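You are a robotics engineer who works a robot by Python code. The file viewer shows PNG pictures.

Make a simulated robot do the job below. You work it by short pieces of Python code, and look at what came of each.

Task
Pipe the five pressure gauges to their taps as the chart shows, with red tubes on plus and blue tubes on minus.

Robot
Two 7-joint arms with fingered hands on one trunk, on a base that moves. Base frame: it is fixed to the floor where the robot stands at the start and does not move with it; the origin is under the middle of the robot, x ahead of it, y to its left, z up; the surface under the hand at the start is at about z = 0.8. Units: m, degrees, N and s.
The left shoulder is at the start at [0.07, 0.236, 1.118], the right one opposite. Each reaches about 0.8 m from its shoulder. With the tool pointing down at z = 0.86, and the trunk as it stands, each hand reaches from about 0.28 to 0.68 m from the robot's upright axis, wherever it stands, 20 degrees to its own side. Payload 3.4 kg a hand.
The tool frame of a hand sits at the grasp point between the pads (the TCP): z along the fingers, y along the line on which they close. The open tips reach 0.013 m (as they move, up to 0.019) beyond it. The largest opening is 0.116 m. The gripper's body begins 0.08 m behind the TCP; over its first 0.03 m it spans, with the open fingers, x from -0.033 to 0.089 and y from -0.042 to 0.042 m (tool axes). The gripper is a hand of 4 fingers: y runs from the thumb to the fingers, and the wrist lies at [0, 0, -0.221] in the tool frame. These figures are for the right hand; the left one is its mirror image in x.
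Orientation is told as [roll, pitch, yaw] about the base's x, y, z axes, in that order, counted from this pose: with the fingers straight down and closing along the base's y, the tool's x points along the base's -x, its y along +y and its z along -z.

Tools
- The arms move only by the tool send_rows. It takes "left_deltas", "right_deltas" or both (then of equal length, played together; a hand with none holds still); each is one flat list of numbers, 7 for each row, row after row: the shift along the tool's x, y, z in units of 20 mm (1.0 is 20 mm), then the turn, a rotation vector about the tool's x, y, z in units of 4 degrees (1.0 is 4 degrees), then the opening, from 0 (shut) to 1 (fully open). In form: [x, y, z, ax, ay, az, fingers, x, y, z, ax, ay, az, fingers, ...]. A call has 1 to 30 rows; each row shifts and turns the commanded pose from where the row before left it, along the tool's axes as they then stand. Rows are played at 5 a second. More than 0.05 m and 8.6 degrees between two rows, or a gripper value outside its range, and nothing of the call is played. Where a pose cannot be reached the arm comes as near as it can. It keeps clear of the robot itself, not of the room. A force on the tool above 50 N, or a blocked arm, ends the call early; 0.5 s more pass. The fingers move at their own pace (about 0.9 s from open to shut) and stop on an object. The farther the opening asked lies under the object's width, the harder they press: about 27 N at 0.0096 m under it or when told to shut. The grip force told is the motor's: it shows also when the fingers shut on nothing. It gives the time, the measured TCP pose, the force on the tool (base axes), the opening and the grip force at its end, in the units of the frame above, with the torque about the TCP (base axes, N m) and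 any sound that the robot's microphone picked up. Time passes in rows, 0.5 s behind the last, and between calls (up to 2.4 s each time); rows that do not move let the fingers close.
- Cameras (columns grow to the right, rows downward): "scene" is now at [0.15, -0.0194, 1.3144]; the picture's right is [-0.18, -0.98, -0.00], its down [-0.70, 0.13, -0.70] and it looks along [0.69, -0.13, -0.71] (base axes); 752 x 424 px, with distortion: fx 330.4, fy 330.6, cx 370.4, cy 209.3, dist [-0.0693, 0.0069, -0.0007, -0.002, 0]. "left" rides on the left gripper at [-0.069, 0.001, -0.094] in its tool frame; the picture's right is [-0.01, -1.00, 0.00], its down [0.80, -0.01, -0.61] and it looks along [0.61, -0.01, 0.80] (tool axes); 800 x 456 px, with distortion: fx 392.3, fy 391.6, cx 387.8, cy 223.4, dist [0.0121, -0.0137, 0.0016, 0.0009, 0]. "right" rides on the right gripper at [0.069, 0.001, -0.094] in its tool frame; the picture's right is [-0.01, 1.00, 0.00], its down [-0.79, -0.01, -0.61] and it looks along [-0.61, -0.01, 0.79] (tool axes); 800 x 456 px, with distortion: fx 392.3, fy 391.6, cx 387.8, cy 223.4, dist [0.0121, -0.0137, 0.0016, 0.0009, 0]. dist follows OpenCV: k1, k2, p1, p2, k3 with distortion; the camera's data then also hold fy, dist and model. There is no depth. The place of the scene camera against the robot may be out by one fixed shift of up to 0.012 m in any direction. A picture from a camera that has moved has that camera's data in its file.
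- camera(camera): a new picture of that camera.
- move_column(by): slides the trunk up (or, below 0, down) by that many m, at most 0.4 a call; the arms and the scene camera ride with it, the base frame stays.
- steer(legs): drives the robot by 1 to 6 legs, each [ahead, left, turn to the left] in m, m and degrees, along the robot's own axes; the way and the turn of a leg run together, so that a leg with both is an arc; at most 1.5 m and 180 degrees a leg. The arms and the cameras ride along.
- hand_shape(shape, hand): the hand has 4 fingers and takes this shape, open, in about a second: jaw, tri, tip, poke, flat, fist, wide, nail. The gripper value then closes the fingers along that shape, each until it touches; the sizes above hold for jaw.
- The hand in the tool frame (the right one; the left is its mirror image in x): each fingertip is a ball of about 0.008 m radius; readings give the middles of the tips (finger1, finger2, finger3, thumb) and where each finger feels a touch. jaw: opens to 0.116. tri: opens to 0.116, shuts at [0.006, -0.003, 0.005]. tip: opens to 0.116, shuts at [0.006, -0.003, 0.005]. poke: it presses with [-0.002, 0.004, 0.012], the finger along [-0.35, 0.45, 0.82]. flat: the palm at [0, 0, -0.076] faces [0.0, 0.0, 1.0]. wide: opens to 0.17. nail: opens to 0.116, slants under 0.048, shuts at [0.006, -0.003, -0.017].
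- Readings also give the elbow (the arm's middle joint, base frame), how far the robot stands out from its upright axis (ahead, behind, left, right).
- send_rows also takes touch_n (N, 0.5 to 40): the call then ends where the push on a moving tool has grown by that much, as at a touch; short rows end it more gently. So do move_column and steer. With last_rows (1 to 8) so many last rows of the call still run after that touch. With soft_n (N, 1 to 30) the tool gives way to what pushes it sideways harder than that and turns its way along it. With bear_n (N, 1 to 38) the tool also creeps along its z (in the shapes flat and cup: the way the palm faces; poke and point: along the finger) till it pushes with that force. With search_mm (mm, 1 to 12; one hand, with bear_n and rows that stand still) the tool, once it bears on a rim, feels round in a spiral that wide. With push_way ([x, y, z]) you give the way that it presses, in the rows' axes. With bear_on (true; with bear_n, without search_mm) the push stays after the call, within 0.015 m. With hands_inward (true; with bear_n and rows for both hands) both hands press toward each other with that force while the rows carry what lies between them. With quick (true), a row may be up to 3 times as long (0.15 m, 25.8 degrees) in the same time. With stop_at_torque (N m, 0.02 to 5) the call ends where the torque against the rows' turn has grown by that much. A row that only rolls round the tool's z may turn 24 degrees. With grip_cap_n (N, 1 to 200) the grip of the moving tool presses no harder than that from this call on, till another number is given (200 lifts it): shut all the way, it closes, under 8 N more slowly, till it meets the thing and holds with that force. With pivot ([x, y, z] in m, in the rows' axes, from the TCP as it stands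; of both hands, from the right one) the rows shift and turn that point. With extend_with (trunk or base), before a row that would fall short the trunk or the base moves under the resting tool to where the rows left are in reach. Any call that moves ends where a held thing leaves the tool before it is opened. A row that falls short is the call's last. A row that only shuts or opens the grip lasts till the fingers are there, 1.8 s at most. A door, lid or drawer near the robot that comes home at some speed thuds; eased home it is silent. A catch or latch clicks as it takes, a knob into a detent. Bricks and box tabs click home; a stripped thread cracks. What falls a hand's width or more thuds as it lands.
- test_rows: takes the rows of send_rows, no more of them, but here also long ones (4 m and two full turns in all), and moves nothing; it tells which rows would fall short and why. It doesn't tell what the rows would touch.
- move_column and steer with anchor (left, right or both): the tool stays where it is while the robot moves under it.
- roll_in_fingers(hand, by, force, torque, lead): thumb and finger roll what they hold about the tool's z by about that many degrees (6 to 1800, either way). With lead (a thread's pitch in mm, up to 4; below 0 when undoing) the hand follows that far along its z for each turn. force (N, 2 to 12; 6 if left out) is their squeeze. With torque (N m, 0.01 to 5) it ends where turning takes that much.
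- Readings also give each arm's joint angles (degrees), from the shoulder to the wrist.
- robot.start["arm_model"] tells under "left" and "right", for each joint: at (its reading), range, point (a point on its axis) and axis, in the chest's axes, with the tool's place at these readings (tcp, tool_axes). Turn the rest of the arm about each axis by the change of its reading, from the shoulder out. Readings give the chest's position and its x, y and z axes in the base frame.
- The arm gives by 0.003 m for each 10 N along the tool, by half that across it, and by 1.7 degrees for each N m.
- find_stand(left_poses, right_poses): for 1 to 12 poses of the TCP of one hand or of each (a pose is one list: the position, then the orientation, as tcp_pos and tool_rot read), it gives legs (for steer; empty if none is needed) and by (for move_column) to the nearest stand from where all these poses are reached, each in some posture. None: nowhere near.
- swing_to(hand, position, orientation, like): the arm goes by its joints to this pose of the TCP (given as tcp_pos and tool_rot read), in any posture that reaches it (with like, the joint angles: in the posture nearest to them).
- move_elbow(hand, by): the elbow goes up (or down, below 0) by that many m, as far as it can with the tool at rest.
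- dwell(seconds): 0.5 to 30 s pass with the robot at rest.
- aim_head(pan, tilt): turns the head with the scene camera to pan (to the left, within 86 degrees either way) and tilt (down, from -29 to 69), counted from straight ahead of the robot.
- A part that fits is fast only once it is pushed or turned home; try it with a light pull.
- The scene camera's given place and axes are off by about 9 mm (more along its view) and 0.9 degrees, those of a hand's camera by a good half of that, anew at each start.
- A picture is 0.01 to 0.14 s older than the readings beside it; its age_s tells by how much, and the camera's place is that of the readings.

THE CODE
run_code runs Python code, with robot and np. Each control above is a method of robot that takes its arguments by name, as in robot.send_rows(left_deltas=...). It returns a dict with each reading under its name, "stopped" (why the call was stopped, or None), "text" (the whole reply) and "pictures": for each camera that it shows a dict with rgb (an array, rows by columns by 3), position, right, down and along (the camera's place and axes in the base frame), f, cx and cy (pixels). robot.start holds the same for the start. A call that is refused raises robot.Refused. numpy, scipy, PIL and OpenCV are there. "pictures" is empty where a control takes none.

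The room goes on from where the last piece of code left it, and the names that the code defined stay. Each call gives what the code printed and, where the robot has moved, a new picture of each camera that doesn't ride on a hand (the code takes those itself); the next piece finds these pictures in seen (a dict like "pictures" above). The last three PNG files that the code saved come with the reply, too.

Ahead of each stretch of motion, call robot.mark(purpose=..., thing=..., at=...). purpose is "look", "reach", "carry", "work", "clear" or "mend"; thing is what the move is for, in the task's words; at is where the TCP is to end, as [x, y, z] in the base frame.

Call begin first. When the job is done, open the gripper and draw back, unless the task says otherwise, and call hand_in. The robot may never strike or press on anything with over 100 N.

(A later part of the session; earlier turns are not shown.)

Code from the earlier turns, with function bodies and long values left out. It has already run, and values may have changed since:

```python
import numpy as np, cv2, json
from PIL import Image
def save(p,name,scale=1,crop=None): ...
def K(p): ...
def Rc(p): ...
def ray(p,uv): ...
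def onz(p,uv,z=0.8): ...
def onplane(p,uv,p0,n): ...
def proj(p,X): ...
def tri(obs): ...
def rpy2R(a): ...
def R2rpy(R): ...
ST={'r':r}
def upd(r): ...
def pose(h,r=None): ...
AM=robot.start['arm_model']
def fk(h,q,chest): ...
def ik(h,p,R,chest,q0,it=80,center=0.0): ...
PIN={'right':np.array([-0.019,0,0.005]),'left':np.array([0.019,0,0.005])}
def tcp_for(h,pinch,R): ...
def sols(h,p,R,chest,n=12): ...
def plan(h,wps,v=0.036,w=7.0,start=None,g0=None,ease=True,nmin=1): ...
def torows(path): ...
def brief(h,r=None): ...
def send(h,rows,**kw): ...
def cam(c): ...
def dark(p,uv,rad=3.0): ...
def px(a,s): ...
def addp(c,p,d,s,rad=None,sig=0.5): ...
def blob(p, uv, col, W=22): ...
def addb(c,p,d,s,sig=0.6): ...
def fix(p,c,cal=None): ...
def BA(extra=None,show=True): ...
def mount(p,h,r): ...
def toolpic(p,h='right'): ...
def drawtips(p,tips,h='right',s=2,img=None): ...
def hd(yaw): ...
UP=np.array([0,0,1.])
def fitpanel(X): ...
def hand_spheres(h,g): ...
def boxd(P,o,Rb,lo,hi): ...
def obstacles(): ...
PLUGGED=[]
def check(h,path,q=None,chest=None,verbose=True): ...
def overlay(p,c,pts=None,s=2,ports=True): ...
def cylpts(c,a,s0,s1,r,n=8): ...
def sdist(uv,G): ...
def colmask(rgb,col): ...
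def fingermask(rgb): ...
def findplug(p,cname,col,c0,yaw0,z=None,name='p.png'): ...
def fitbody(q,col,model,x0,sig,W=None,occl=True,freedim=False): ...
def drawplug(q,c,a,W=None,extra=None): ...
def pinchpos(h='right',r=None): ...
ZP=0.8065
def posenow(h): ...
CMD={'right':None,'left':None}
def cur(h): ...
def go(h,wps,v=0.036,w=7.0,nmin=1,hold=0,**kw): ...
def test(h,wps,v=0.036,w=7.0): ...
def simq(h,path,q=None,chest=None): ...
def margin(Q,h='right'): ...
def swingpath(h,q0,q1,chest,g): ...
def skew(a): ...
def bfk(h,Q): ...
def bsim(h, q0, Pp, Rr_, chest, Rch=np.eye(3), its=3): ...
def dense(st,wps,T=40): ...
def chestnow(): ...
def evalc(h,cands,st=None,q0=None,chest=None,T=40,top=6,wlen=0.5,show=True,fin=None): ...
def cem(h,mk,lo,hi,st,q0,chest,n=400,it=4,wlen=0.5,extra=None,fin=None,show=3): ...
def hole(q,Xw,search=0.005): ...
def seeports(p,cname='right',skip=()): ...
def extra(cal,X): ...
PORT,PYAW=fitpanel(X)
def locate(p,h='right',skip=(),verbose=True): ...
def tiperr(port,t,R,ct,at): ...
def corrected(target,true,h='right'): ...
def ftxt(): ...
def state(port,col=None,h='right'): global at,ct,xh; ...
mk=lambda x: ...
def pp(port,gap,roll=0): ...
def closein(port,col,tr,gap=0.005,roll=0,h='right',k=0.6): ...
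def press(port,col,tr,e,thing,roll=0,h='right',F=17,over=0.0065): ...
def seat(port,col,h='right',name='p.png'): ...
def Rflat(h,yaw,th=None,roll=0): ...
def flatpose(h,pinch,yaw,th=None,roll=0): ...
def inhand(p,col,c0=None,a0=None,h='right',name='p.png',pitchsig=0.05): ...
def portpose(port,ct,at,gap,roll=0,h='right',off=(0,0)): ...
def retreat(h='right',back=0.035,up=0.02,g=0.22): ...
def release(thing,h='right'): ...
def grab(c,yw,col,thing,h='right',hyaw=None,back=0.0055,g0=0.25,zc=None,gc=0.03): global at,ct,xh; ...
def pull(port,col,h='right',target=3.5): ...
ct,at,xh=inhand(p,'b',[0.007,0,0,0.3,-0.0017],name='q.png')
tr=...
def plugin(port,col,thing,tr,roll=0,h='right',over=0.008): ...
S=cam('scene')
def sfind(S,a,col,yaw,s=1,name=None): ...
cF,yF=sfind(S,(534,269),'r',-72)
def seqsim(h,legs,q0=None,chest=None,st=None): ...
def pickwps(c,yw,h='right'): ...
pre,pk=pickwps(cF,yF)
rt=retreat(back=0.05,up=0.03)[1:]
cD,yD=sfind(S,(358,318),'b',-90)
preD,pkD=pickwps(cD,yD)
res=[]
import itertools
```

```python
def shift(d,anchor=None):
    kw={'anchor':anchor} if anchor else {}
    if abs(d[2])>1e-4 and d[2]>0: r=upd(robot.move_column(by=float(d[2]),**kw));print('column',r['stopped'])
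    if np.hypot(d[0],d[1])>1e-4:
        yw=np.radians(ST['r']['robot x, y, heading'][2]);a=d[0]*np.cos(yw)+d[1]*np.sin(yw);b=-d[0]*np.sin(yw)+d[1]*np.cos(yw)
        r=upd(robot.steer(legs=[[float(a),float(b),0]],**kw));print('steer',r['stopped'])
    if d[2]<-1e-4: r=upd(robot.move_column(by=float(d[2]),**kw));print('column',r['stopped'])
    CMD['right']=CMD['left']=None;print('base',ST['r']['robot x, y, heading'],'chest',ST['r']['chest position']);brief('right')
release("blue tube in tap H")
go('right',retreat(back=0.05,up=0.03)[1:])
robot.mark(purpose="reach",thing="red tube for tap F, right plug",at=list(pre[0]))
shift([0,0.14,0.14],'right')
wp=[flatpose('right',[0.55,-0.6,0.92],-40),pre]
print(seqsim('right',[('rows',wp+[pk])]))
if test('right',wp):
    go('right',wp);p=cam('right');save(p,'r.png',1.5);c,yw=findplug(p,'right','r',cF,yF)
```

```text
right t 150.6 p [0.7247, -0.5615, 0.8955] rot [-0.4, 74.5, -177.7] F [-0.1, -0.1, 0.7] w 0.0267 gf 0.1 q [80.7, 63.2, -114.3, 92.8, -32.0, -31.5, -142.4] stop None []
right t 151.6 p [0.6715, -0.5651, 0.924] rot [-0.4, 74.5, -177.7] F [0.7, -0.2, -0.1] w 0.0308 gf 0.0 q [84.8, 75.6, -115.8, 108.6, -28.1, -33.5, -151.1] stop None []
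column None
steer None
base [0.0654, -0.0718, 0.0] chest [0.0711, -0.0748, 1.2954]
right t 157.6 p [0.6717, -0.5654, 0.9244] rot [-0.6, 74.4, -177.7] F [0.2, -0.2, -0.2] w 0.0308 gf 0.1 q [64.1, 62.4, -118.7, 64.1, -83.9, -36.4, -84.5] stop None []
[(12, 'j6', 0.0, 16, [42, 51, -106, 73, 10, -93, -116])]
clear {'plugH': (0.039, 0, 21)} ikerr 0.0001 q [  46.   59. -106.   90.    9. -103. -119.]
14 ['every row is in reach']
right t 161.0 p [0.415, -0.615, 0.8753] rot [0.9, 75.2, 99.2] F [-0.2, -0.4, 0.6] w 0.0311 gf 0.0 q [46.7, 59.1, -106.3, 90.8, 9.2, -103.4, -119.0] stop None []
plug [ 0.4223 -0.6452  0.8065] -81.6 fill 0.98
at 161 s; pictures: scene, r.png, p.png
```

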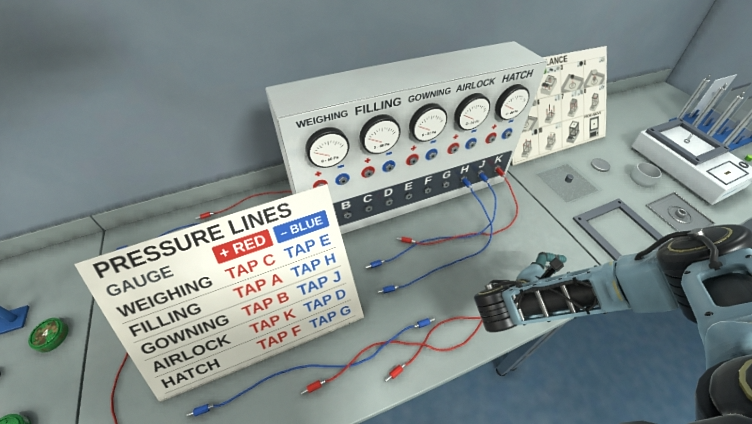

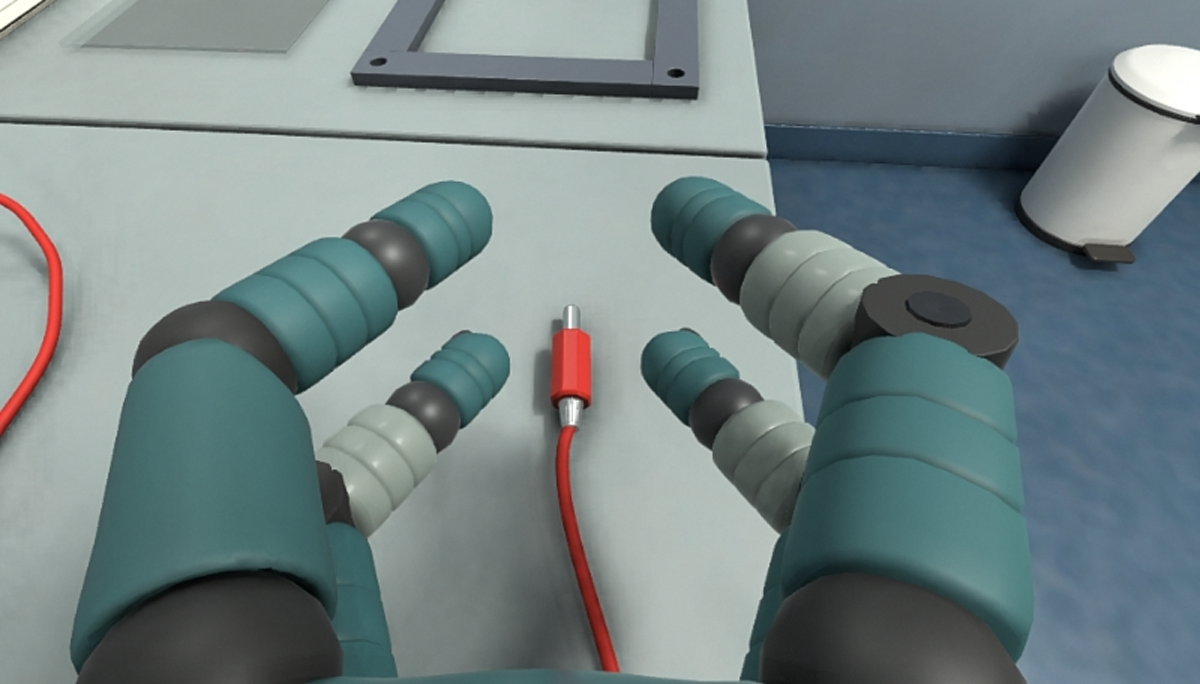

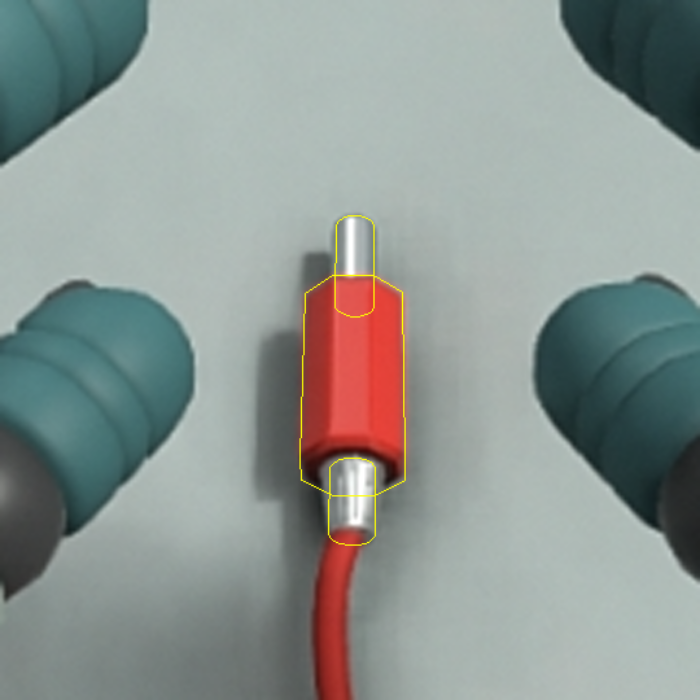

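```python
def grab(c,yw,col,thing,h='right',hyaw=None,back=0.0045,g0=0.25,zc=None,gc=0.0):
    global ct,at,xh
    fixed=hyaw is not None;hyaw=yw if hyaw is None else hyaw;zc=ZP if zc is None else zc
    g=np.array(c)-back*hd(yw);g[2]=zc+0.0015
    robot.mark(purpose="reach",thing=thing,at=list(flatpose(h,g,hyaw)[0]))
    r=go(h,[flatpose(h,g+0.026*UP-0.006*hd(hyaw),hyaw)+(g0,),flatpose(h,g+0.006*UP,hyaw)+(g0,)],v=0.02)
    p=cam(h);c1,yw=findplug(p,h,col,c,yw,z=zc,name='q.png')
    if np.linalg.norm(c1-c)>0.009 or r[h+'_contact_force'][2]>4: print('STOP: plug moved or hand bears on something');return False
    c=c1
    if not fixed and 2.5<abs(yw-hyaw)<15: hyaw=yw
    g=np.array(c)-back*hd(yw);g[2]=zc+0.0015;tr=posenow(h)
    a=corrected(flatpose(h,g+0.0015*UP,hyaw),tr,h);b=corrected(flatpose(h,g-0.0045*UP,hyaw),tr,h)
    r=go(h,[a,b],v=0.0025,w=4,touch_n=2.5);z0=pinchpos(h)[2];print('pinch at',pinchpos(h),'want',g)
    if z0>zc+0.0035: print('STOP: touched high');return False
    t,R=cur(h);dz=0.001 if r['stopped'] else 0.002
    go(h,[(t+UP*dz,R,g0),(t+UP*dz,R,gc)],nmin=2,hold=2)
    p=cam(h);ct,at,xh=inhand(p,col,[0.0065,0,0,0.3,-0.0016],h=h);print('pinch z',pinchpos(h)[2],ST['r'][h+'_fingertips'])
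    save(p,'r.png',1.5)
    ft=np.array(ST['r'][h+'_fingertips']);w=abs(ft[1,1]-ft[2,1])
    ok=0.019<w<0.028 and abs(xh[2])<10 and 0.003<xh[0]<0.0105
    print('grip',ok,w);return ok
def carry(port,col,mids,thing,h='right',roll=0,gap=0.03):
    t,R=cur(h);wp=[(t+UP*0.015,R)]+mids+[portpose(port,ct,at,gap,roll,h)]
    print(seqsim(h,[('rows',wp+[portpose(port,ct,at,-0.0133,roll,h)])]))
    if not test(h,wp): return None
    robot.mark(purpose="carry",thing=thing,at=list(wp[-1][0]))
    r=go(h,wp)
    p,tr,e=state(port,col,h);Image.fromarray(overlay(p,h,s=1.5)).save('r.png');return tr
if grab(c,yw,'r',"red tube for tap F, right plug"):
    tr=carry('F','r',[flatpose('right',cF+[0.015,0,0.06],yF+8),flatpose('right',[0.57,-0.55,0.9],-30)],"red tube to tap F")
```

```text
right t 162.5 p [0.4196, -0.642, 0.8331] rot [0.7, 75.3, 98.8] F [0.1, -0.6, 0.0] w 0.0302 gf 0.0 q [42.9, 53.6, -106.3, 76.5, 9.4, -94.6, -117.2] stop None []
plug [ 0.4228 -0.645   0.8065] -81.1 fill 0.97
right t 164.3 p [0.4223, -0.6427, 0.8257] rot [0.0, 74.6, 98.2] F [0.4, 0.9, 1.1] w 0.0305 gf 0.1 q [42.3, 52.3, -106.0, 74.0, 9.6, -93.0, -117.0] stop stopped in row 6 (right hand): the force on the tool changed by as much as was asked; the commanded pose now lies on the row's line, as far along as the tool got ['right_touch: [-, [-0.0258, 0.0231, 0.0059], [-0.0256, -0.0222, 0.0065], -]', "stopped in row 6 (right hand): the force on the tool changed by as much as was asked; the commanded pose now lies on the row's line, as far along as the tool got"]
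pinch at [ 0.4223 -0.6425  0.8061] want [ 0.4221 -0.6406  0.808 ]
right t 166.5 p [0.4225, -0.6428, 0.8282] rot [0.0, 74.6, 98.2] F [0.2, 0.3, 0.1] w 0.0019 gf 26.5 q [42.4, 52.6, -106.0, 74.6, 9.6, -93.2, -117.1] stop None ['right_touch: [-, [-0.0196, 0.0062, 0.0045], [-0.0188, -0.0074, 0.004], -]']
in hand: along,lat,yaw,pitch,up [ 0.0026  0.0007 -0.75    0.3012 -0.0016] fill 0.95
pinch z 0.8085544067321179 [[0.0192, 0.006, 0.0034], [-0.0185, 0.0105, 0.0042], [-0.0187, -0.012, 0.0038], [0.0186, -0.0034, 0.0035]]
grip False 0.0225
at 167 s; pictures: scene, q.png, p.png, r.png
```

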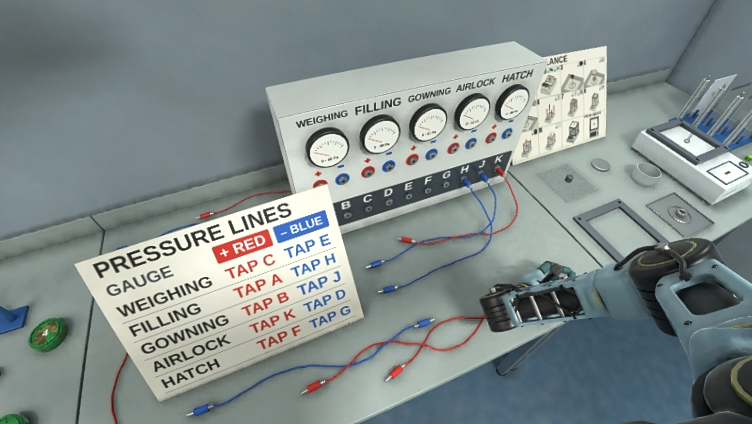

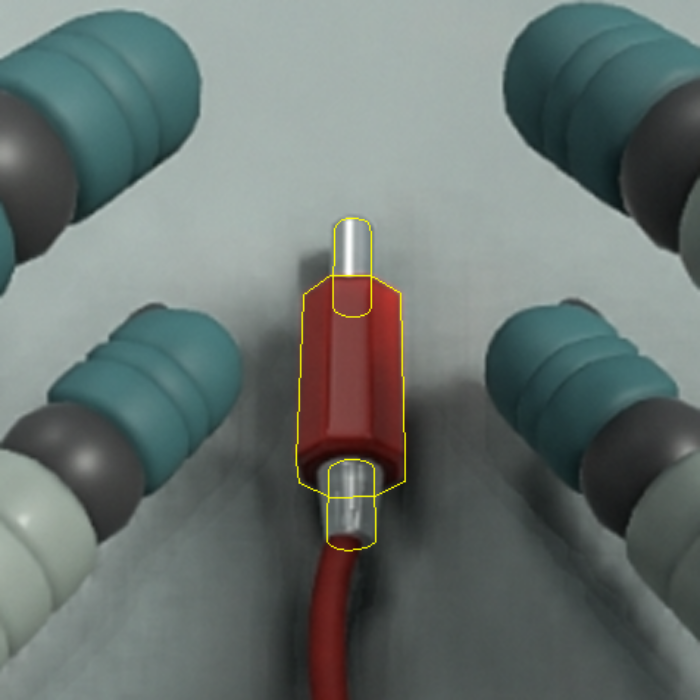

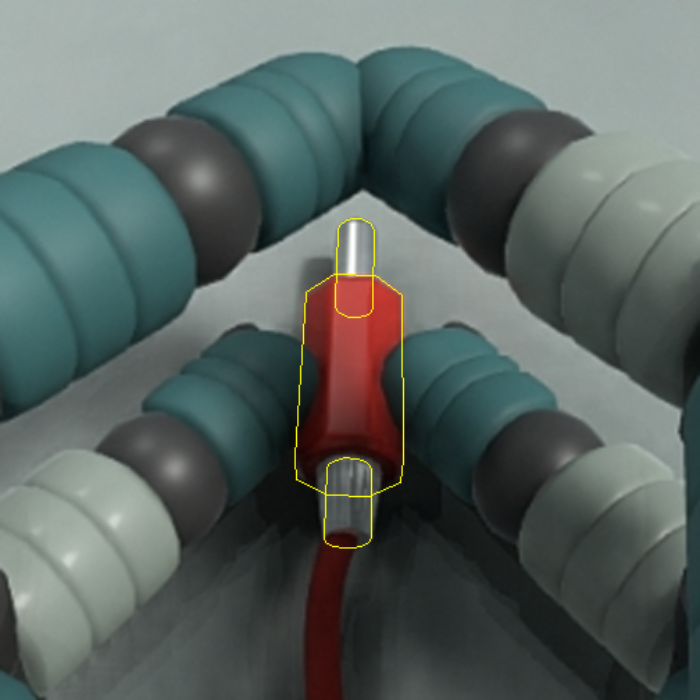

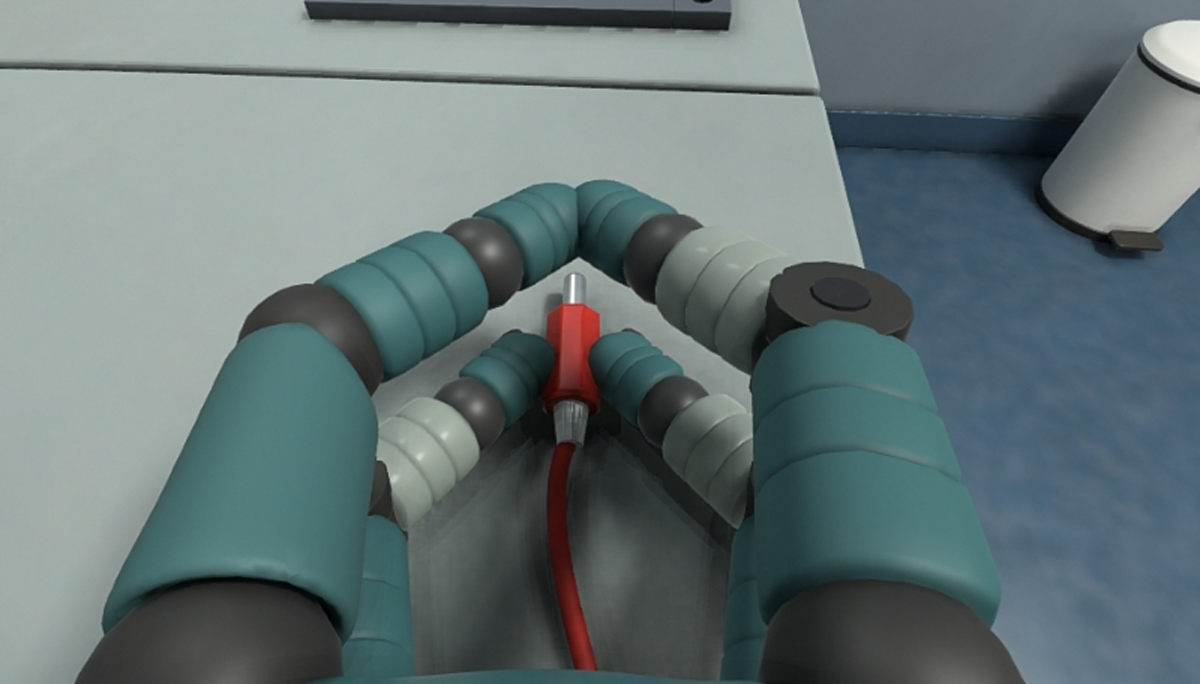

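```python
ct,at,xh=inhand(cam('right'),'r',[0.003,0,0,0.3,-0.0024])
tr=carry('F','r',[flatpose('right',cF+[0.015,0,0.06],yF+8),flatpose('right',[0.57,-0.55,0.9],-30)],"red tube to tap F")
```

```text
in hand: along,lat,yaw,pitch,up [ 0.0032  0.0008 -0.7327  0.3046 -0.0024] fill 0.96
[(19, 'j6', 0.0, 13, [61, 46, -115, 60, -63, -36, -104])]
clear {'table': (0.0, 0, 14)} ikerr 0.0001 q [  61.   54. -116.   73.  -61.  -41. -110.]
14 ['every row is in reach']
right t 170.7 p [0.6842, -0.4519, 0.8971] rot [-0.1, 74.6, -177.0] F [-1.3, -0.7, -0.3] w 0.0018 gf 27.2 q [60.2, 54.7, -114.2, 73.3, -61.6, -39.9, -111.7] stop None ['right_touch: [-, [-0.019, 0.0056, 0.0036], [-0.0193, -0.0071, 0.0045], -]']
in hand: along,lat,yaw,pitch,up [ 0.0034  0.0009 -0.4757  0.3178 -0.0024] fill 0.97
locate ['C', 'D', 'E', 'G'] shift mm [-0.6  0.4 -0.7] rot [ 0.26  0.02 -0.04] res px 0.45
gap,lat,up [28.5  0.5  1.2] ang [0.3 0.1] F [-1.3, -0.7, -0.3] T [-0.01, -0.05, -0.02]
at 171 s; pictures: scene, p.png, r.png
```

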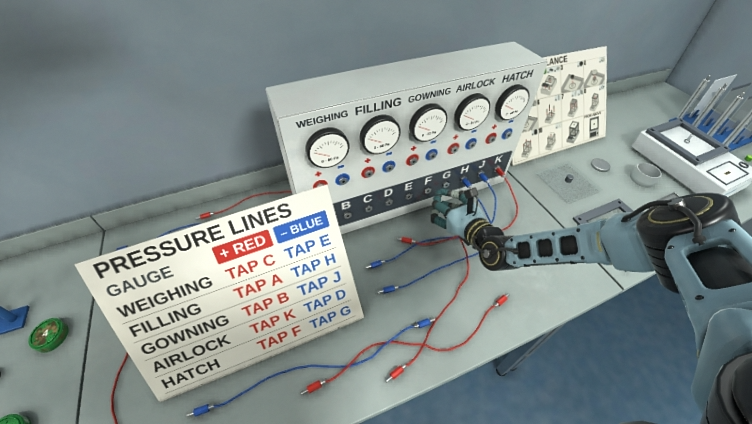

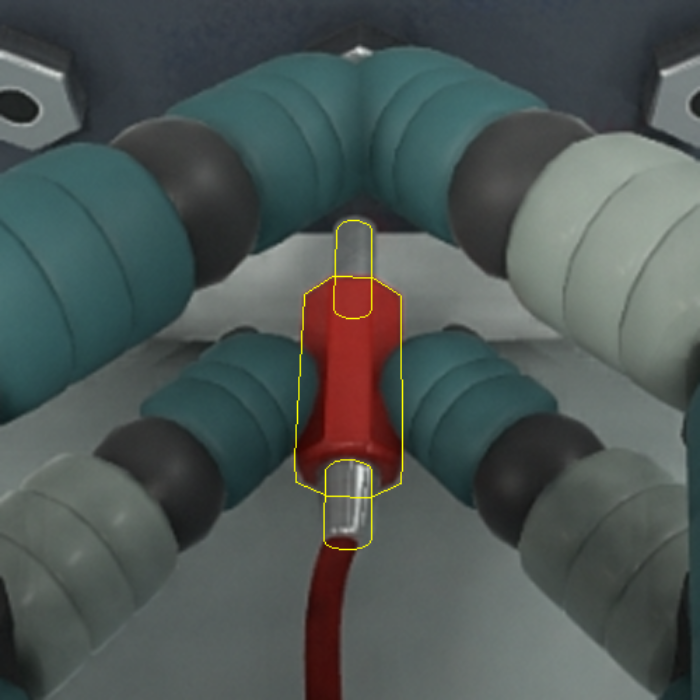

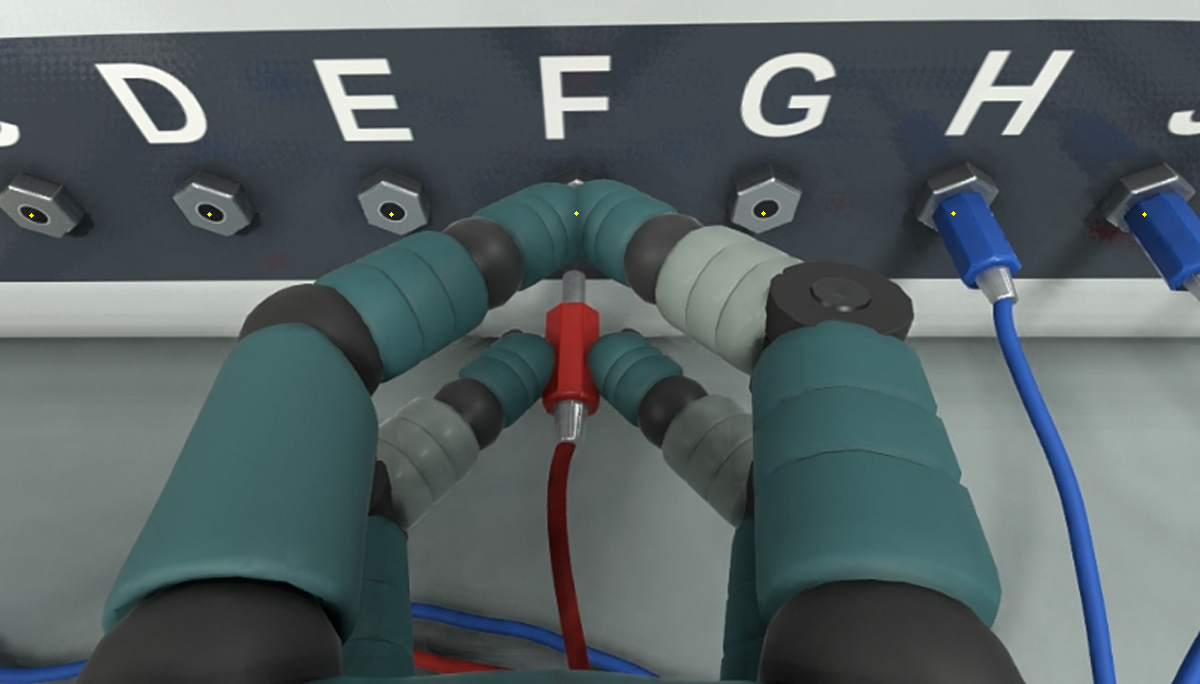

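```python
ok=plugin('F','r',"red tube into tap F",tr)
S=cam('scene');save(S,'s.png',4,(170,150,570,424))
```

```text
right t 171.9 p [0.7053, -0.4488, 0.8954] rot [-0.4, 74.6, -177.2] F [-0.5, 0.1, -0.5] w 0.0018 gf 26.6 q [60.2, 50.8, -113.3, 67.4, -62.2, -37.7, -109.4] stop None ['right_touch: [-, [-0.019, 0.0056, 0.004], [-0.0191, -0.0073, 0.0046], -]']
in hand: along,lat,yaw,pitch,up [ 0.0035  0.0009 -0.5579  0.3331 -0.0024] fill 0.97
locate ['D'] shift mm [-0.8 -0.  -0.7] rot [-0.01  0.01  0.01] res px 0.05
gap,lat,up [ 6.7  2.6 -0.3] ang [0.1 0.1] F [-0.5, 0.1, -0.5] T [0.01, 0.01, 0.03]
NOT LINED UP
at 172 s; pictures: scene, p.png, s.png
```

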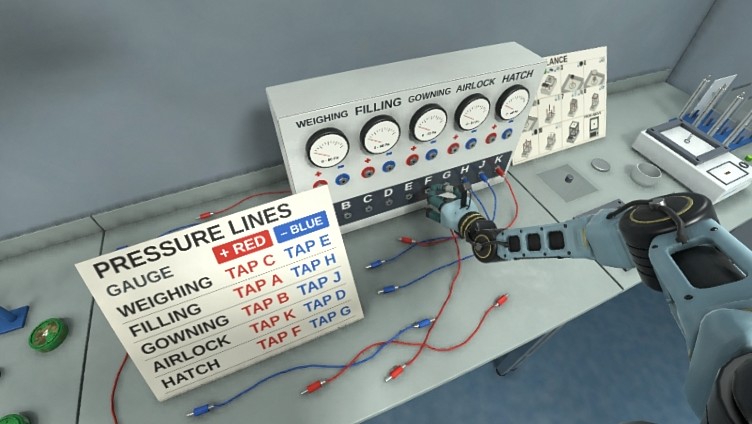

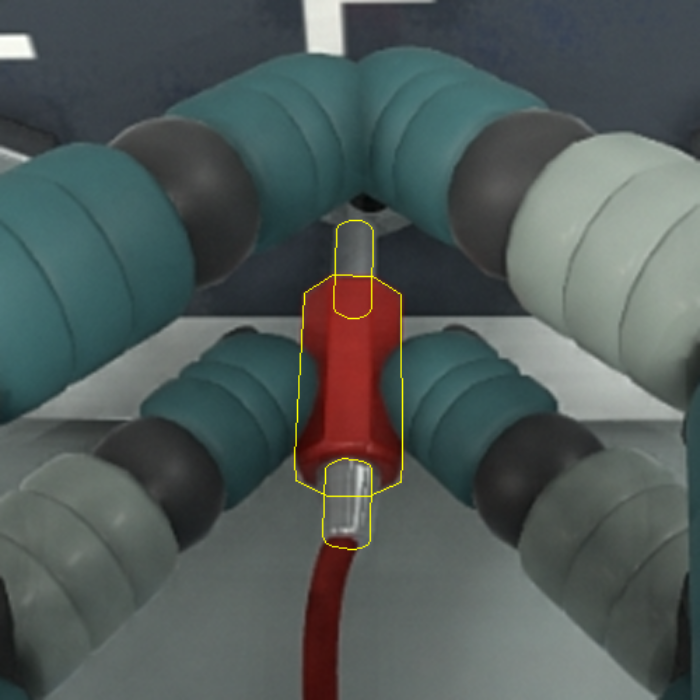

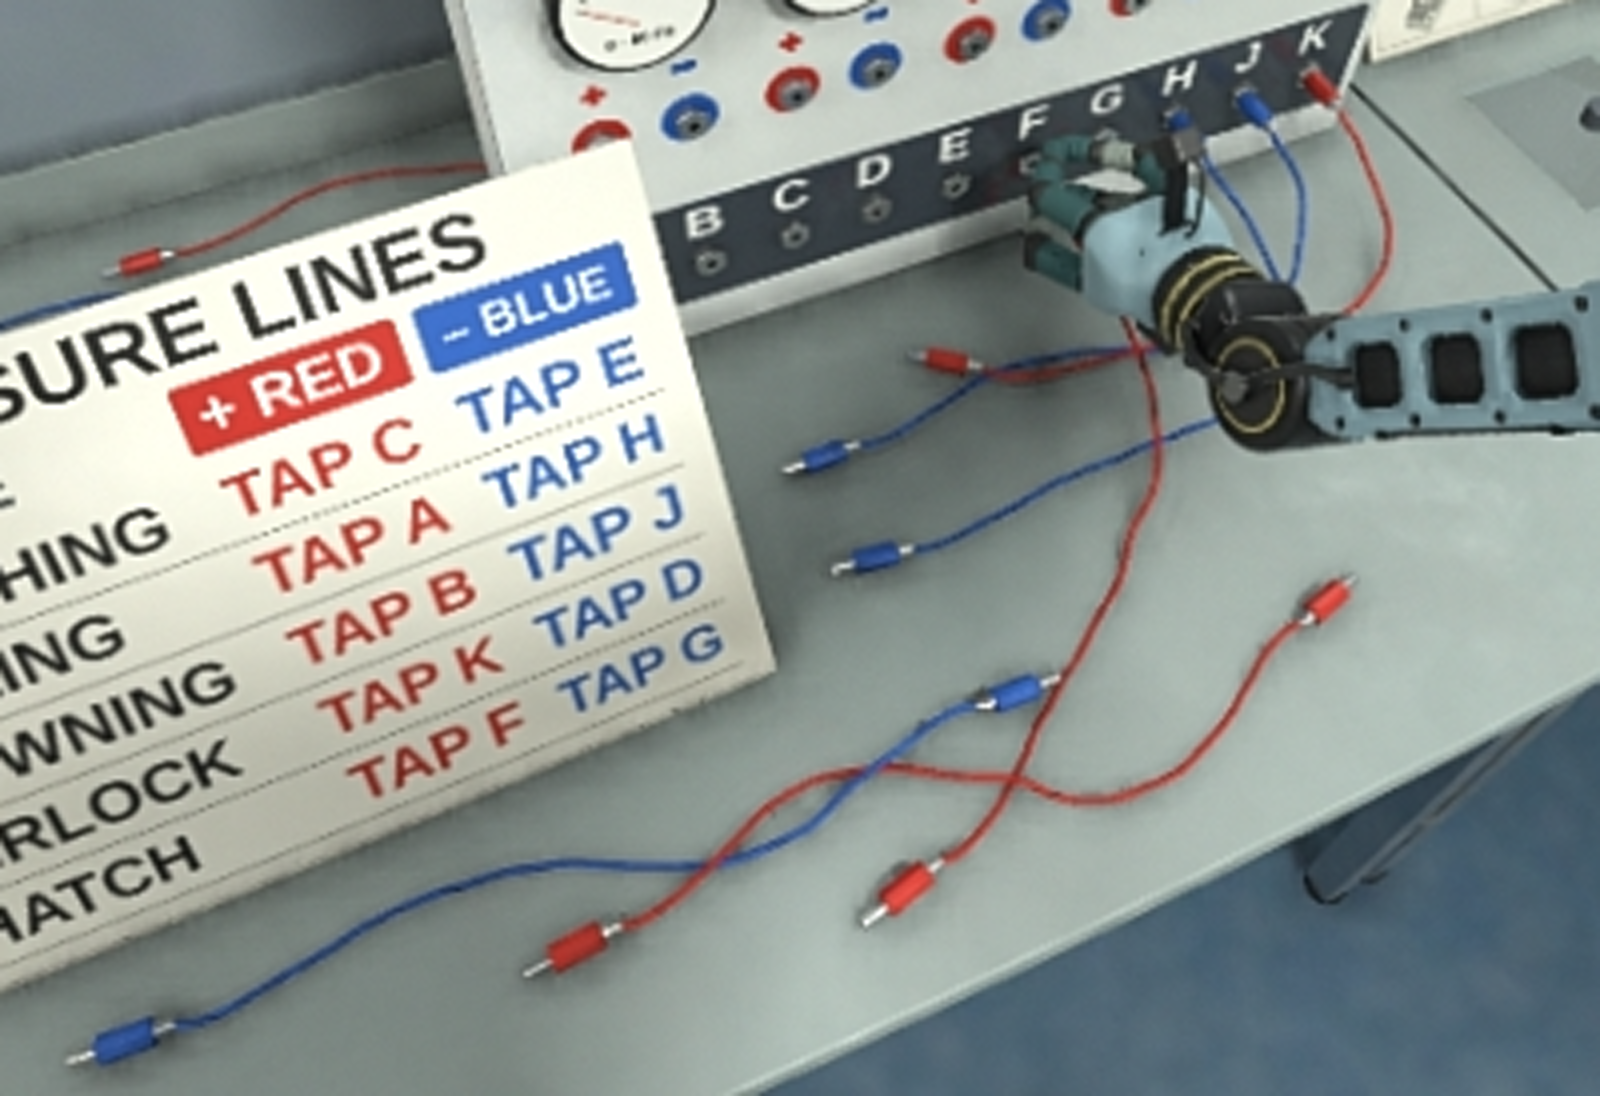

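```python
def plugin(port,col,thing,tr,roll=0,h='right',over=0.008,near=False):
    n=hd(PYAW)
    p,tr,e=state(port,col,h) if near else closein(port,col,tr,roll=roll,h=h)
    for k in range(2):
        if max(abs(e[1]),abs(e[2]))<1.6 or max(abs(e[1]),abs(e[2]))>5 or e[0]<1.5: break
        t,R=cur(h);go(h,[(t-(e[1]*hd(PYAW+90)+e[2]*UP)/1000+n*max(0,e[0]/1000-0.0035),R)],v=0.004);p,tr,e=state(port,col,h)
    if not(abs(e[1])<2 and abs(e[2])<2 and e[0]>0.5): print('NOT LINED UP');return False
    t,R=cur(h);lat=-(e[1]*hd(PYAW+90)+e[2]*UP)/1000;gap=e[0]/1000
    robot.mark(purpose="work",thing=thing,at=list(portpose(port,ct,at,-0.0133,roll,h)[0]))
    r=go(h,[(t+lat+n*max(0.0005,gap-0.003),R),(t+lat+n*(gap+0.0133+over),R)],v=0.0032,touch_n=24)
    snap=any('snap' in l for l in ftxt());print(ftxt())
    p,g=seat(port,col,h)
    if not snap or g>2: print('NOT SEATED');return False
    return verify(port,col,h)
def verify(port,col,h='right'):
    n=hd(PYAW);p,g=pull(port,col,h);F=np.array(ST['r'][h+'_contact_force'])@n
    if F<1.8 and g<2: p,g=pull(port,col,h);F=np.array(ST['r'][h+'_contact_force'])@n
    ok=F>1.5 and g<2
    if ok: PLUGGED.append(port)
    print('OK' if ok else 'CHECK',port);return ok
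ok=plugin('F','r',"red tube into tap F",tr,near=True)
```

```text
in hand: along,lat,yaw,pitch,up [ 0.0035  0.0009 -0.5847  0.3483 -0.0024] fill 0.98
locate ['D'] shift mm [-0.8 -0.  -0.7] rot [-0.01  0.01  0.01] res px 0.05
gap,lat,up [ 6.7  2.5 -0.3] ang [0.1 0.1] F [-0.5, 0.1, -0.5] T [0.01, 0.01, 0.03]
right t 173.1 p [0.7077, -0.4518, 0.8963] rot [-0.3, 74.6, -177.1] F [-0.2, -0.3, 0.0] w 0.0018 gf 27.0 q [60.2, 50.4, -113.2, 66.4, -62.8, -37.2, -108.5] stop None ['right_touch: [-, [-0.0185, 0.0063, 0.0042], [-0.0192, -0.0069, 0.0048], -]']
in hand: along,lat,yaw,pitch,up [ 0.0035  0.0009 -0.5759  0.3634 -0.0024] fill 0.97
locate ['D'] shift mm [-0.6  0.9  0.3] rot [0.01 0.   0.02] res px 0.05
gap,lat,up [ 3.2  0.9 -1. ] ang [0.2 0.1] F [-0.2, -0.3, 0.0] T [0.0, 0.0, 0.03]
right t 175.8 p [0.7255, -0.4524, 0.8954] rot [-0.2, 74.1, -177.0] F [-13.8, 0.8, 1.8] w 0.0023 gf 26.8 q [60.4, 46.4, -112.7, 59.5, -64.7, -33.9, -104.7] stop None ['right_touch: [-, [-0.0182, 0.0052, 0.0042], [-0.0193, -0.0077, 0.0035], -]']
['heard: snap']
body to nut mm -0.2 fill 0.97 F [-13.8, 0.8, 1.8] T [0.02, 0.24, 0.02]
right t 177.1 p [0.7248, -0.4526, 0.8969] rot [-0.2, 74.8, -177.1] F [6.0, -0.1, -2.4] w 0.0019 gf 27.3 q [60.2, 47.9, -112.3, 62.2, -63.9, -35.5, -106.5] stop None ['right_touch: [-, [-0.019, 0.0054, 0.0039], [-0.0192, -0.0071, 0.004], -]']
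[]
body to nut mm -0.5 fill 0.98 F [6.0, -0.1, -2.4] T [-0.04, -0.1, -0.03]
OK F
at 177 s; pictures: scene, p.png
```

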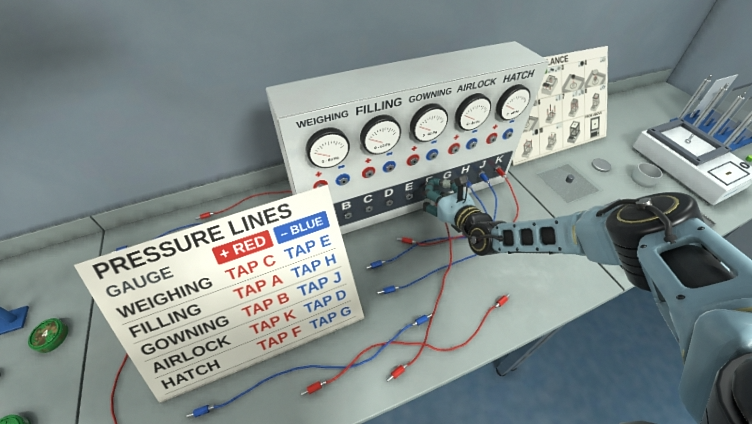

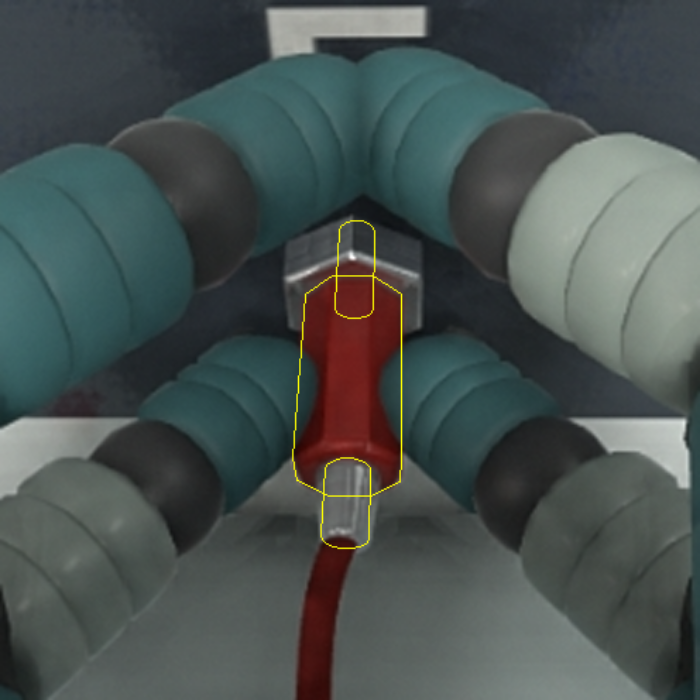

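```python
S=cam('scene')
cDL,yDL=sfind(S,(200,410),'b',92);cA,yA=sfind(S,(406,240),'r',65);cBL,yBL=sfind(S,(376,264),'b',92);cCL,yCL=sfind(S,(387,289),'b',92);cFL,yFL=sfind(S,(398,371),'r',115)
rt=retreat(back=0.05,up=0.03)[1:]
preD,pkD=pickwps(cDL,yDL)
def show(res,n=3):
    for r_ in sorted(res,key=lambda a:-(a[0]-1000*a[1]))[:n]:
        print(r_[:3])
        for a in r_[3]: print('    ',a)
res=[]
for d in itertools.product([-0.04,0.0],[0.08,0.14,0.2],[-0.1,-0.05,0.0]):
    d=np.array(d)
    o=seqsim('right',[('rows',rt),('ride',d),('rows',[flatpose('right',[0.5,-0.25,0.96],45),flatpose('right',[0.41,0.0,0.93],85),preD,pkD])])
    res.append((min(a[0] for a in o[1:]),max(a[2] for a in o),d,o))
show(res)
for nm,cc,yy,port in [('a',cA,yA,'U6'),('b',cBL,yBL,'U5'),('f',cFL,yFL,'U8')]:
    pr,pk=pickwps(cc,yy);res=[]
    for d in itertools.product([-0.04,0.0,0.05],[-0.25,-0.15,-0.05],[-0.08,-0.03,0.03]):
        d=np.array(d)
        o=seqsim('right',[('rows',rt),('anchor',d),('rows',[pr,pk]),('rows',[flatpose('right',cc+0.08*UP,yy-10),pp(port,0.03),pp(port,-0.0133)])])
        res.append((min(a[0] for a in o[2:]),max(a[2] for a in o),d,o))
    print(nm);show(res,2)
```

```text
plug [0.4318 0.1499 0.8065] 91.6 fill 0.92
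plug [ 0.6592 -0.357   0.8065] 59.1 fill 0.95
plug [ 0.6198 -0.2593  0.8065] 91.2 fill 0.92
plug [ 0.5473 -0.2633  0.8065] 86.4 fill 0.91
plug [ 0.3778 -0.2143  0.8065] 107.5 fill 0.97
(19, 0.0, array([-0.04,  0.08,  0.  ]))
     (33, 'j3', 0.0, 14, [62, 61, -113, 82, -58, -39, -118])
     (19, 'j5', 0.0, 17, [53, 1, -127, 44, -144, -44, -59])
(19, 0.0, array([0.  , 0.08, 0.  ]))
     (33, 'j3', 0.0, 14, [62, 61, -113, 82, -58, -39, -118])
     (19, 'j5', 0.0, 14, [53, 7, -123, 58, -144, -37, -67])
(6, 0.0, array([-0.04,  0.08, -0.05]))
     (33, 'j3', 0.0, 14, [62, 61, -113, 82, -58, -39, -118])
     (6, 'j5', 0.0, 17, [58, 12, -116, 64, -155, -33, -55])
a
(16, 0.0001, array([ 0.  , -0.05, -0.08]))
     (33, 'j3', 0.0, 14, [62, 61, -113, 82, -58, -39, -118])
     (29, 'j7', 0.0, 9, [72, 68, -112, 102, -37, -39, -142])
     (17, 'j3', 0.0, 23, [65, 39, -126, 45, -138, -59, -49])
     (16, 'j7', 0.0001, 28, [84, 71, -108, 95, -21, -22, -154])
(15, 0.0, array([ 0.05, -0.15, -0.03]))
     (33, 'j3', 0.0, 14, [62, 61, -113, 82, -58, -39, -118])
     (24, 'j7', 0.0, 8, [63, 55, -113, 107, -36, -59, -147])
     (15, 'j3', 0.0, 15, [63, 35, -129, 60, -121, -48, -70])
     (16, 'j7', 0.0, 19, [74, 66, -108, 109, -24, -44, -155])
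b
(5, 0.0002, array([ 0.05, -0.15, -0.03]))
     (33, 'j3', 0.0, 14, [62, 61, -113, 82, -58, -39, -118])
     (24, 'j7', 0.0, 8, [63, 55, -113, 107, -36, -59, -147])
     (5, 'j3', 0.0002, 28, [57, 9, -139, 23, -141, -74, -47])
     (7, 'j3', 0.0, 23, [71, 58, -105, 111, -20, -53, -160])
(2, 0.0001, array([ 0.05, -0.05, -0.08]))
     (33, 'j3', 0.0, 14, [62, 61, -113, 82, -58, -39, -118])
     (28, 'j7', 0.0, 11, [70, 75, -113, 112, -41, -43, -143])
     (2, 'j5', 0.0, 20, [66, 30, -128, 43, -158, -74, -46])
     (5, 'j5', 0.0001, 31, [80, 75, -106, 113, -17, -36, -162])
f
(5, 0.0001, array([-0.04, -0.15, -0.08]))
     (33, 'j3', 0.0, 14, [62, 61, -113, 82, -58, -39, -118])
     (20, 'j7', 0.0, 8, [73, 50, -110, 96, -23, -48, -151])
     (5, 'j3', 0.0, 18, [76, 25, -138, 80, -154, -52, -60])
     (8, 'j3', 0.0001, 28, [99, 59, -130, 82, -34, -21, -128])
(2, 0.0, array([-0.04, -0.15, -0.03]))
     (33, 'j3', 0.0, 14, [62, 61, -113, 82, -58, -39, -118])
     (27, 'j7', 0.0, 7, [67, 45, -110, 88, -30, -48, -144])
     (2, 'j3', 0.0, 13, [69, 18, -142, 66, -148, -58, -64])
     (4, 'j3', 0.0, 19, [85, 57, -120, 76, -44, -22, -122])
at 177 s; pictures: none, as the robot has not moved
```

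```python
release("red tube in tap F")
go('right',retreat(back=0.05,up=0.035)[1:])
preD=flatpose('right',cDL-0.03*hd(yDL)+0.05*UP+[-0.004,0,0],88)
robot.mark(purpose="reach",thing="blue tube for tap G, left plug",at=list(preD[0]))
shift([0,0.08,0])
wp=[flatpose('right',[0.5,-0.25,0.95],45),flatpose('right',[0.42,-0.02,0.91],82),preD]
check('right',plan('right',wp+[flatpose('right',cDL-0.005*hd(yDL)+0.001*UP,88)+(0.25,)],start=cur('right')))
if test('right',wp):
    go('right',wp);p=cam('right');save(p,'r.png',1.5);c,yw=findplug(p,'right','b',cDL,yDL)
```

```text
right t 178.9 p [0.7238, -0.4521, 0.8981] rot [-0.2, 74.6, -177.1] F [0.1, 0.4, -0.4] w 0.0254 gf 0.0 q [60.3, 47.8, -112.3, 62.0, -64.0, -35.2, -106.4] stop None []
right t 180.1 p [0.6724, -0.4548, 0.9339] rot [-0.2, 74.5, -177.4] F [-0.3, -0.5, -1.0] w 0.0299 gf 0.0 q [63.3, 62.8, -112.1, 84.8, -57.5, -38.0, -120.0] stop None []
steer None
base [0.0632, 0.011, -0.4] chest [0.0704, 0.0037, 1.2929]
right t 182.0 p [0.672, -0.3782, 0.9338] rot [-0.6, 74.5, -177.9] F [-0.2, 0.0, -0.6] w 0.03 gf 0.0 q [63.3, 62.8, -112.1, 84.8, -57.5, -38.0, -120.0] stop None []
clear {'table': (-0.0, 20, 14), 'chart': (0.0, 20, 17), 'chartbase': (0.003, 20, 17)} ikerr 0.0001 q [  52.   10. -121.   62. -140.  -34.  -73.]
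clear {'chart': (0.03, 19, 17)} ikerr 0.0001 q [  58.   21. -119.   80. -139.  -27.  -75.]
19 ['every row is in reach']
right t 187.1 p [0.4282, 0.1193, 0.8742] rot [-1.0, 75.0, -93.1] F [-0.2, 0.9, -0.3] w 0.0295 gf 0.1 q [57.4, 21.1, -118.6, 79.9, -141.6, -27.0, -74.1] stop None []
plug [0.4328 0.151  0.8065] 91.4 fill 0.96
at 187 s; pictures: scene, r.png, p.png
```

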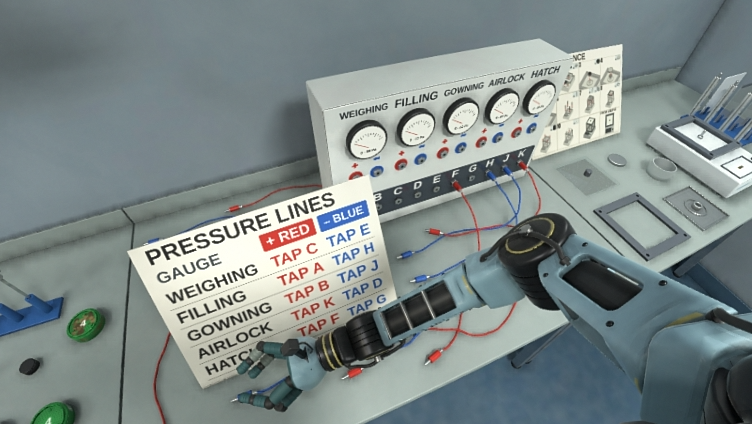

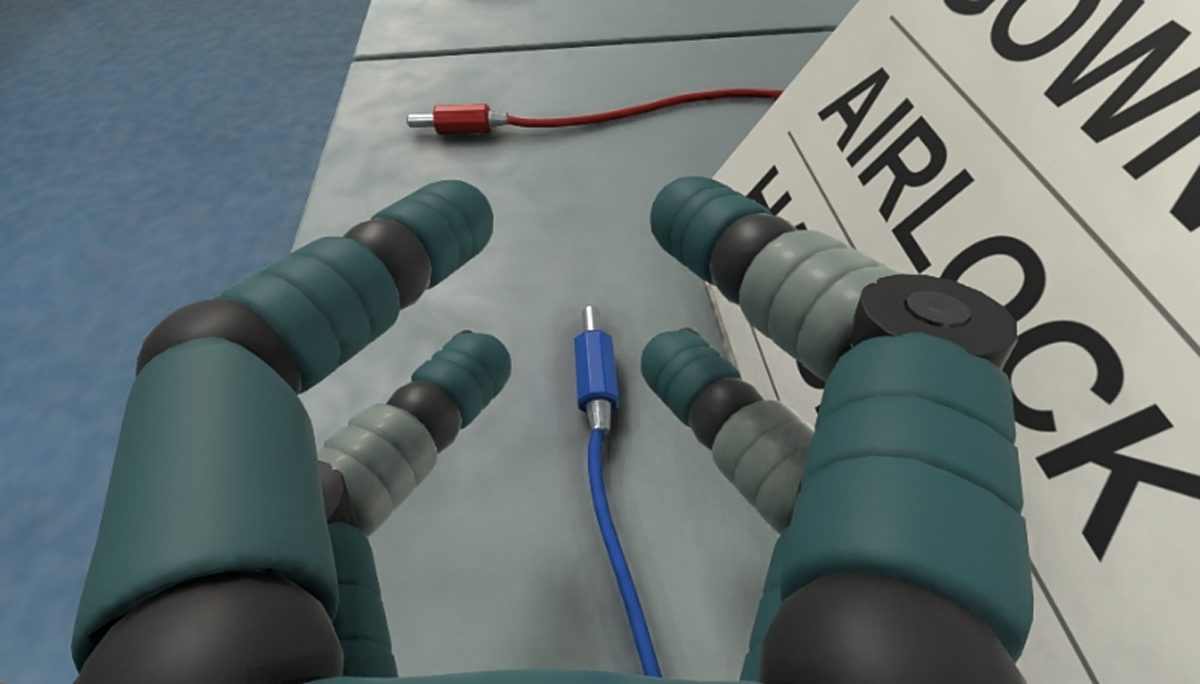

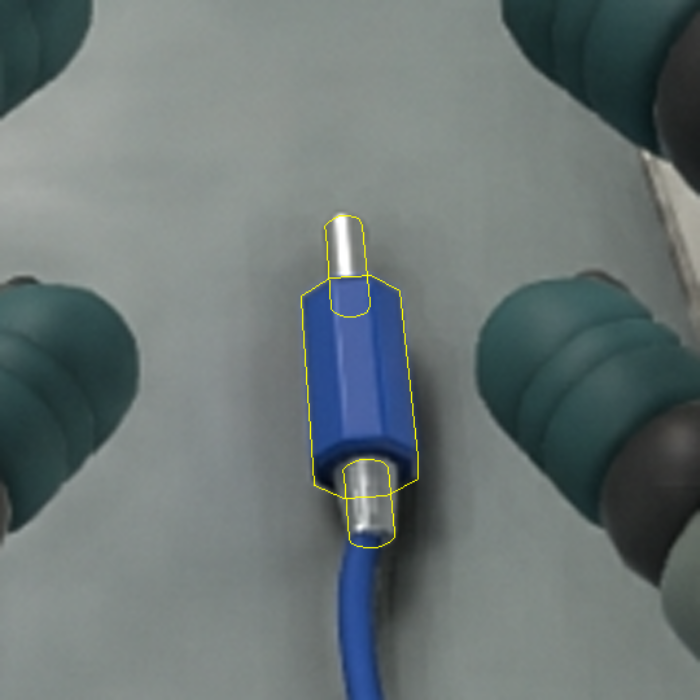

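```python
def fkz(h):
    x,R,_,_=bfk(h,np.array([ST['r'][h+'_joint angles']],float));return (x[0]+R[0]@PIN[h])[2]
def grab(c,yw,col,thing,h='right',hyaw=None,back=0.0055,g0=0.25,zc=None,gc=0.0,off=np.zeros(3)):
    global ct,at,xh
    fixed=hyaw is not None;hyaw=yw if hyaw is None else hyaw;zc=ZP if zc is None else zc
    g=np.array(c)-back*hd(yw)+off;g[2]=zc+0.0015
    robot.mark(purpose="reach",thing=thing,at=list(flatpose(h,g,hyaw)[0]))
    r=go(h,[flatpose(h,g+0.026*UP-0.006*hd(hyaw)+off,hyaw)+(g0,),flatpose(h,g+0.006*UP+off,hyaw)+(g0,)],v=0.02)
    p=cam(h);c1,yw=findplug(p,h,col,c,yw,z=zc,name='q.png')
    if np.linalg.norm(c1-c)>0.009 or np.linalg.norm(r[h+'_contact_force'])>4: print('STOP: plug moved or hand bears on something');return False
    c=c1
    if not fixed and 2.5<abs(yw-hyaw)<15: hyaw=yw
    g=np.array(c)-back*hd(yw)+off;g[2]=zc+0.0015;tr=posenow(h)
    a=corrected(flatpose(h,g+0.0015*UP,hyaw),tr,h);b=corrected(flatpose(h,g-0.0045*UP,hyaw),tr,h)
    r=go(h,[a,b],v=0.0025,w=4,touch_n=2.5);z0=pinchpos(h)[2];f0=fkz(h);print('pinch at',pinchpos(h),'want',g)
    if z0>zc+0.0035: print('STOP: touched high');return False
    t,R=cur(h);dz=0.0007 if r['stopped'] else 0.002
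    go(h,[(t+UP*dz,R,g0),(t+UP*dz,R,gc)],nmin=2,hold=2)
    rise=0.35*(pinchpos(h)[2]-z0)+0.35*(fkz(h)-f0)+0.3*0.0011;print('rise',pinchpos(h)[2]-z0,fkz(h)-f0)
    p=cam(h);ct,at,xh=inhand(p,col,[0.0055,0,0,0.3,-0.0004-np.clip(rise,0,0.003)],h=h);print(ST['r'][h+'_fingertips'])
    save(p,'r.png',1.5)
    ft=np.array(ST['r'][h+'_fingertips']);w=abs(ft[1,1]-ft[2,1])
    ok=0.019<w<0.028 and abs(xh[2])<10 and 0.002<xh[0]<0.0105
    print('grip',ok,w);return ok
ok=grab(c,yw,'b',"blue tube for tap G, left plug",hyaw=87.5,g0=0.23,off=np.array([-0.0012,0,0]))
```

```text
right t 188.7 p [0.4305, 0.1477, 0.8325] rot [-1.2, 75.0, -93.7] F [0.1, 0.1, 0.0] w 0.0273 gf 0.1 q [51.5, 10.8, -119.5, 63.5, -142.0, -32.1, -72.5] stop None []
plug [0.4326 0.1494 0.8065] 91.6 fill 0.96
right t 190.5 p [0.4337, 0.1427, 0.8267] rot [0.2, 74.8, -92.4] F [-0.1, -0.1, 2.2] w 0.0273 gf 0.2 q [51.0, 10.5, -119.8, 61.8, -142.2, -33.1, -72.5] stop stopped in row 6 (right hand): the force on the tool changed by as much as was asked; the commanded pose now lies on the row's line, as far along as the tool got ['right_touch: [-, [-0.0254, 0.0206, 0.0058], [-0.0248, -0.0208, 0.0064], -]', "stopped in row 6 (right hand): the force on the tool changed by as much as was asked; the commanded pose now lies on the row's line, as far along as the tool got"]
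pinch at [0.4337 0.1425 0.8071] want [0.4316 0.1439 0.808 ]
right t 192.5 p [0.4335, 0.1425, 0.8268] rot [0.3, 74.8, -92.4] F [-0.5, 0.1, 1.2] w 0.0019 gf 27.9 q [51.0, 10.5, -119.8, 61.8, -142.2, -33.1, -72.5] stop None ['right_touch: [-, [-0.0195, 0.0056, 0.0042], [-0.0193, -0.0067, 0.0041], -]']
rise 0.00010000998339099176 0.0
in hand: along,lat,yaw,pitch,up [ 0.0053  0.0009  0.4236  0.2985 -0.0008] fill 0.93
[[0.0195, 0.0071, 0.004], [-0.0197, 0.0101, 0.0043], [-0.0185, -0.0121, 0.0043], [0.0192, -0.0022, 0.003]]
grip True 0.022199999999999998
at 193 s; pictures: scene, q.png, p.png, r.png
```

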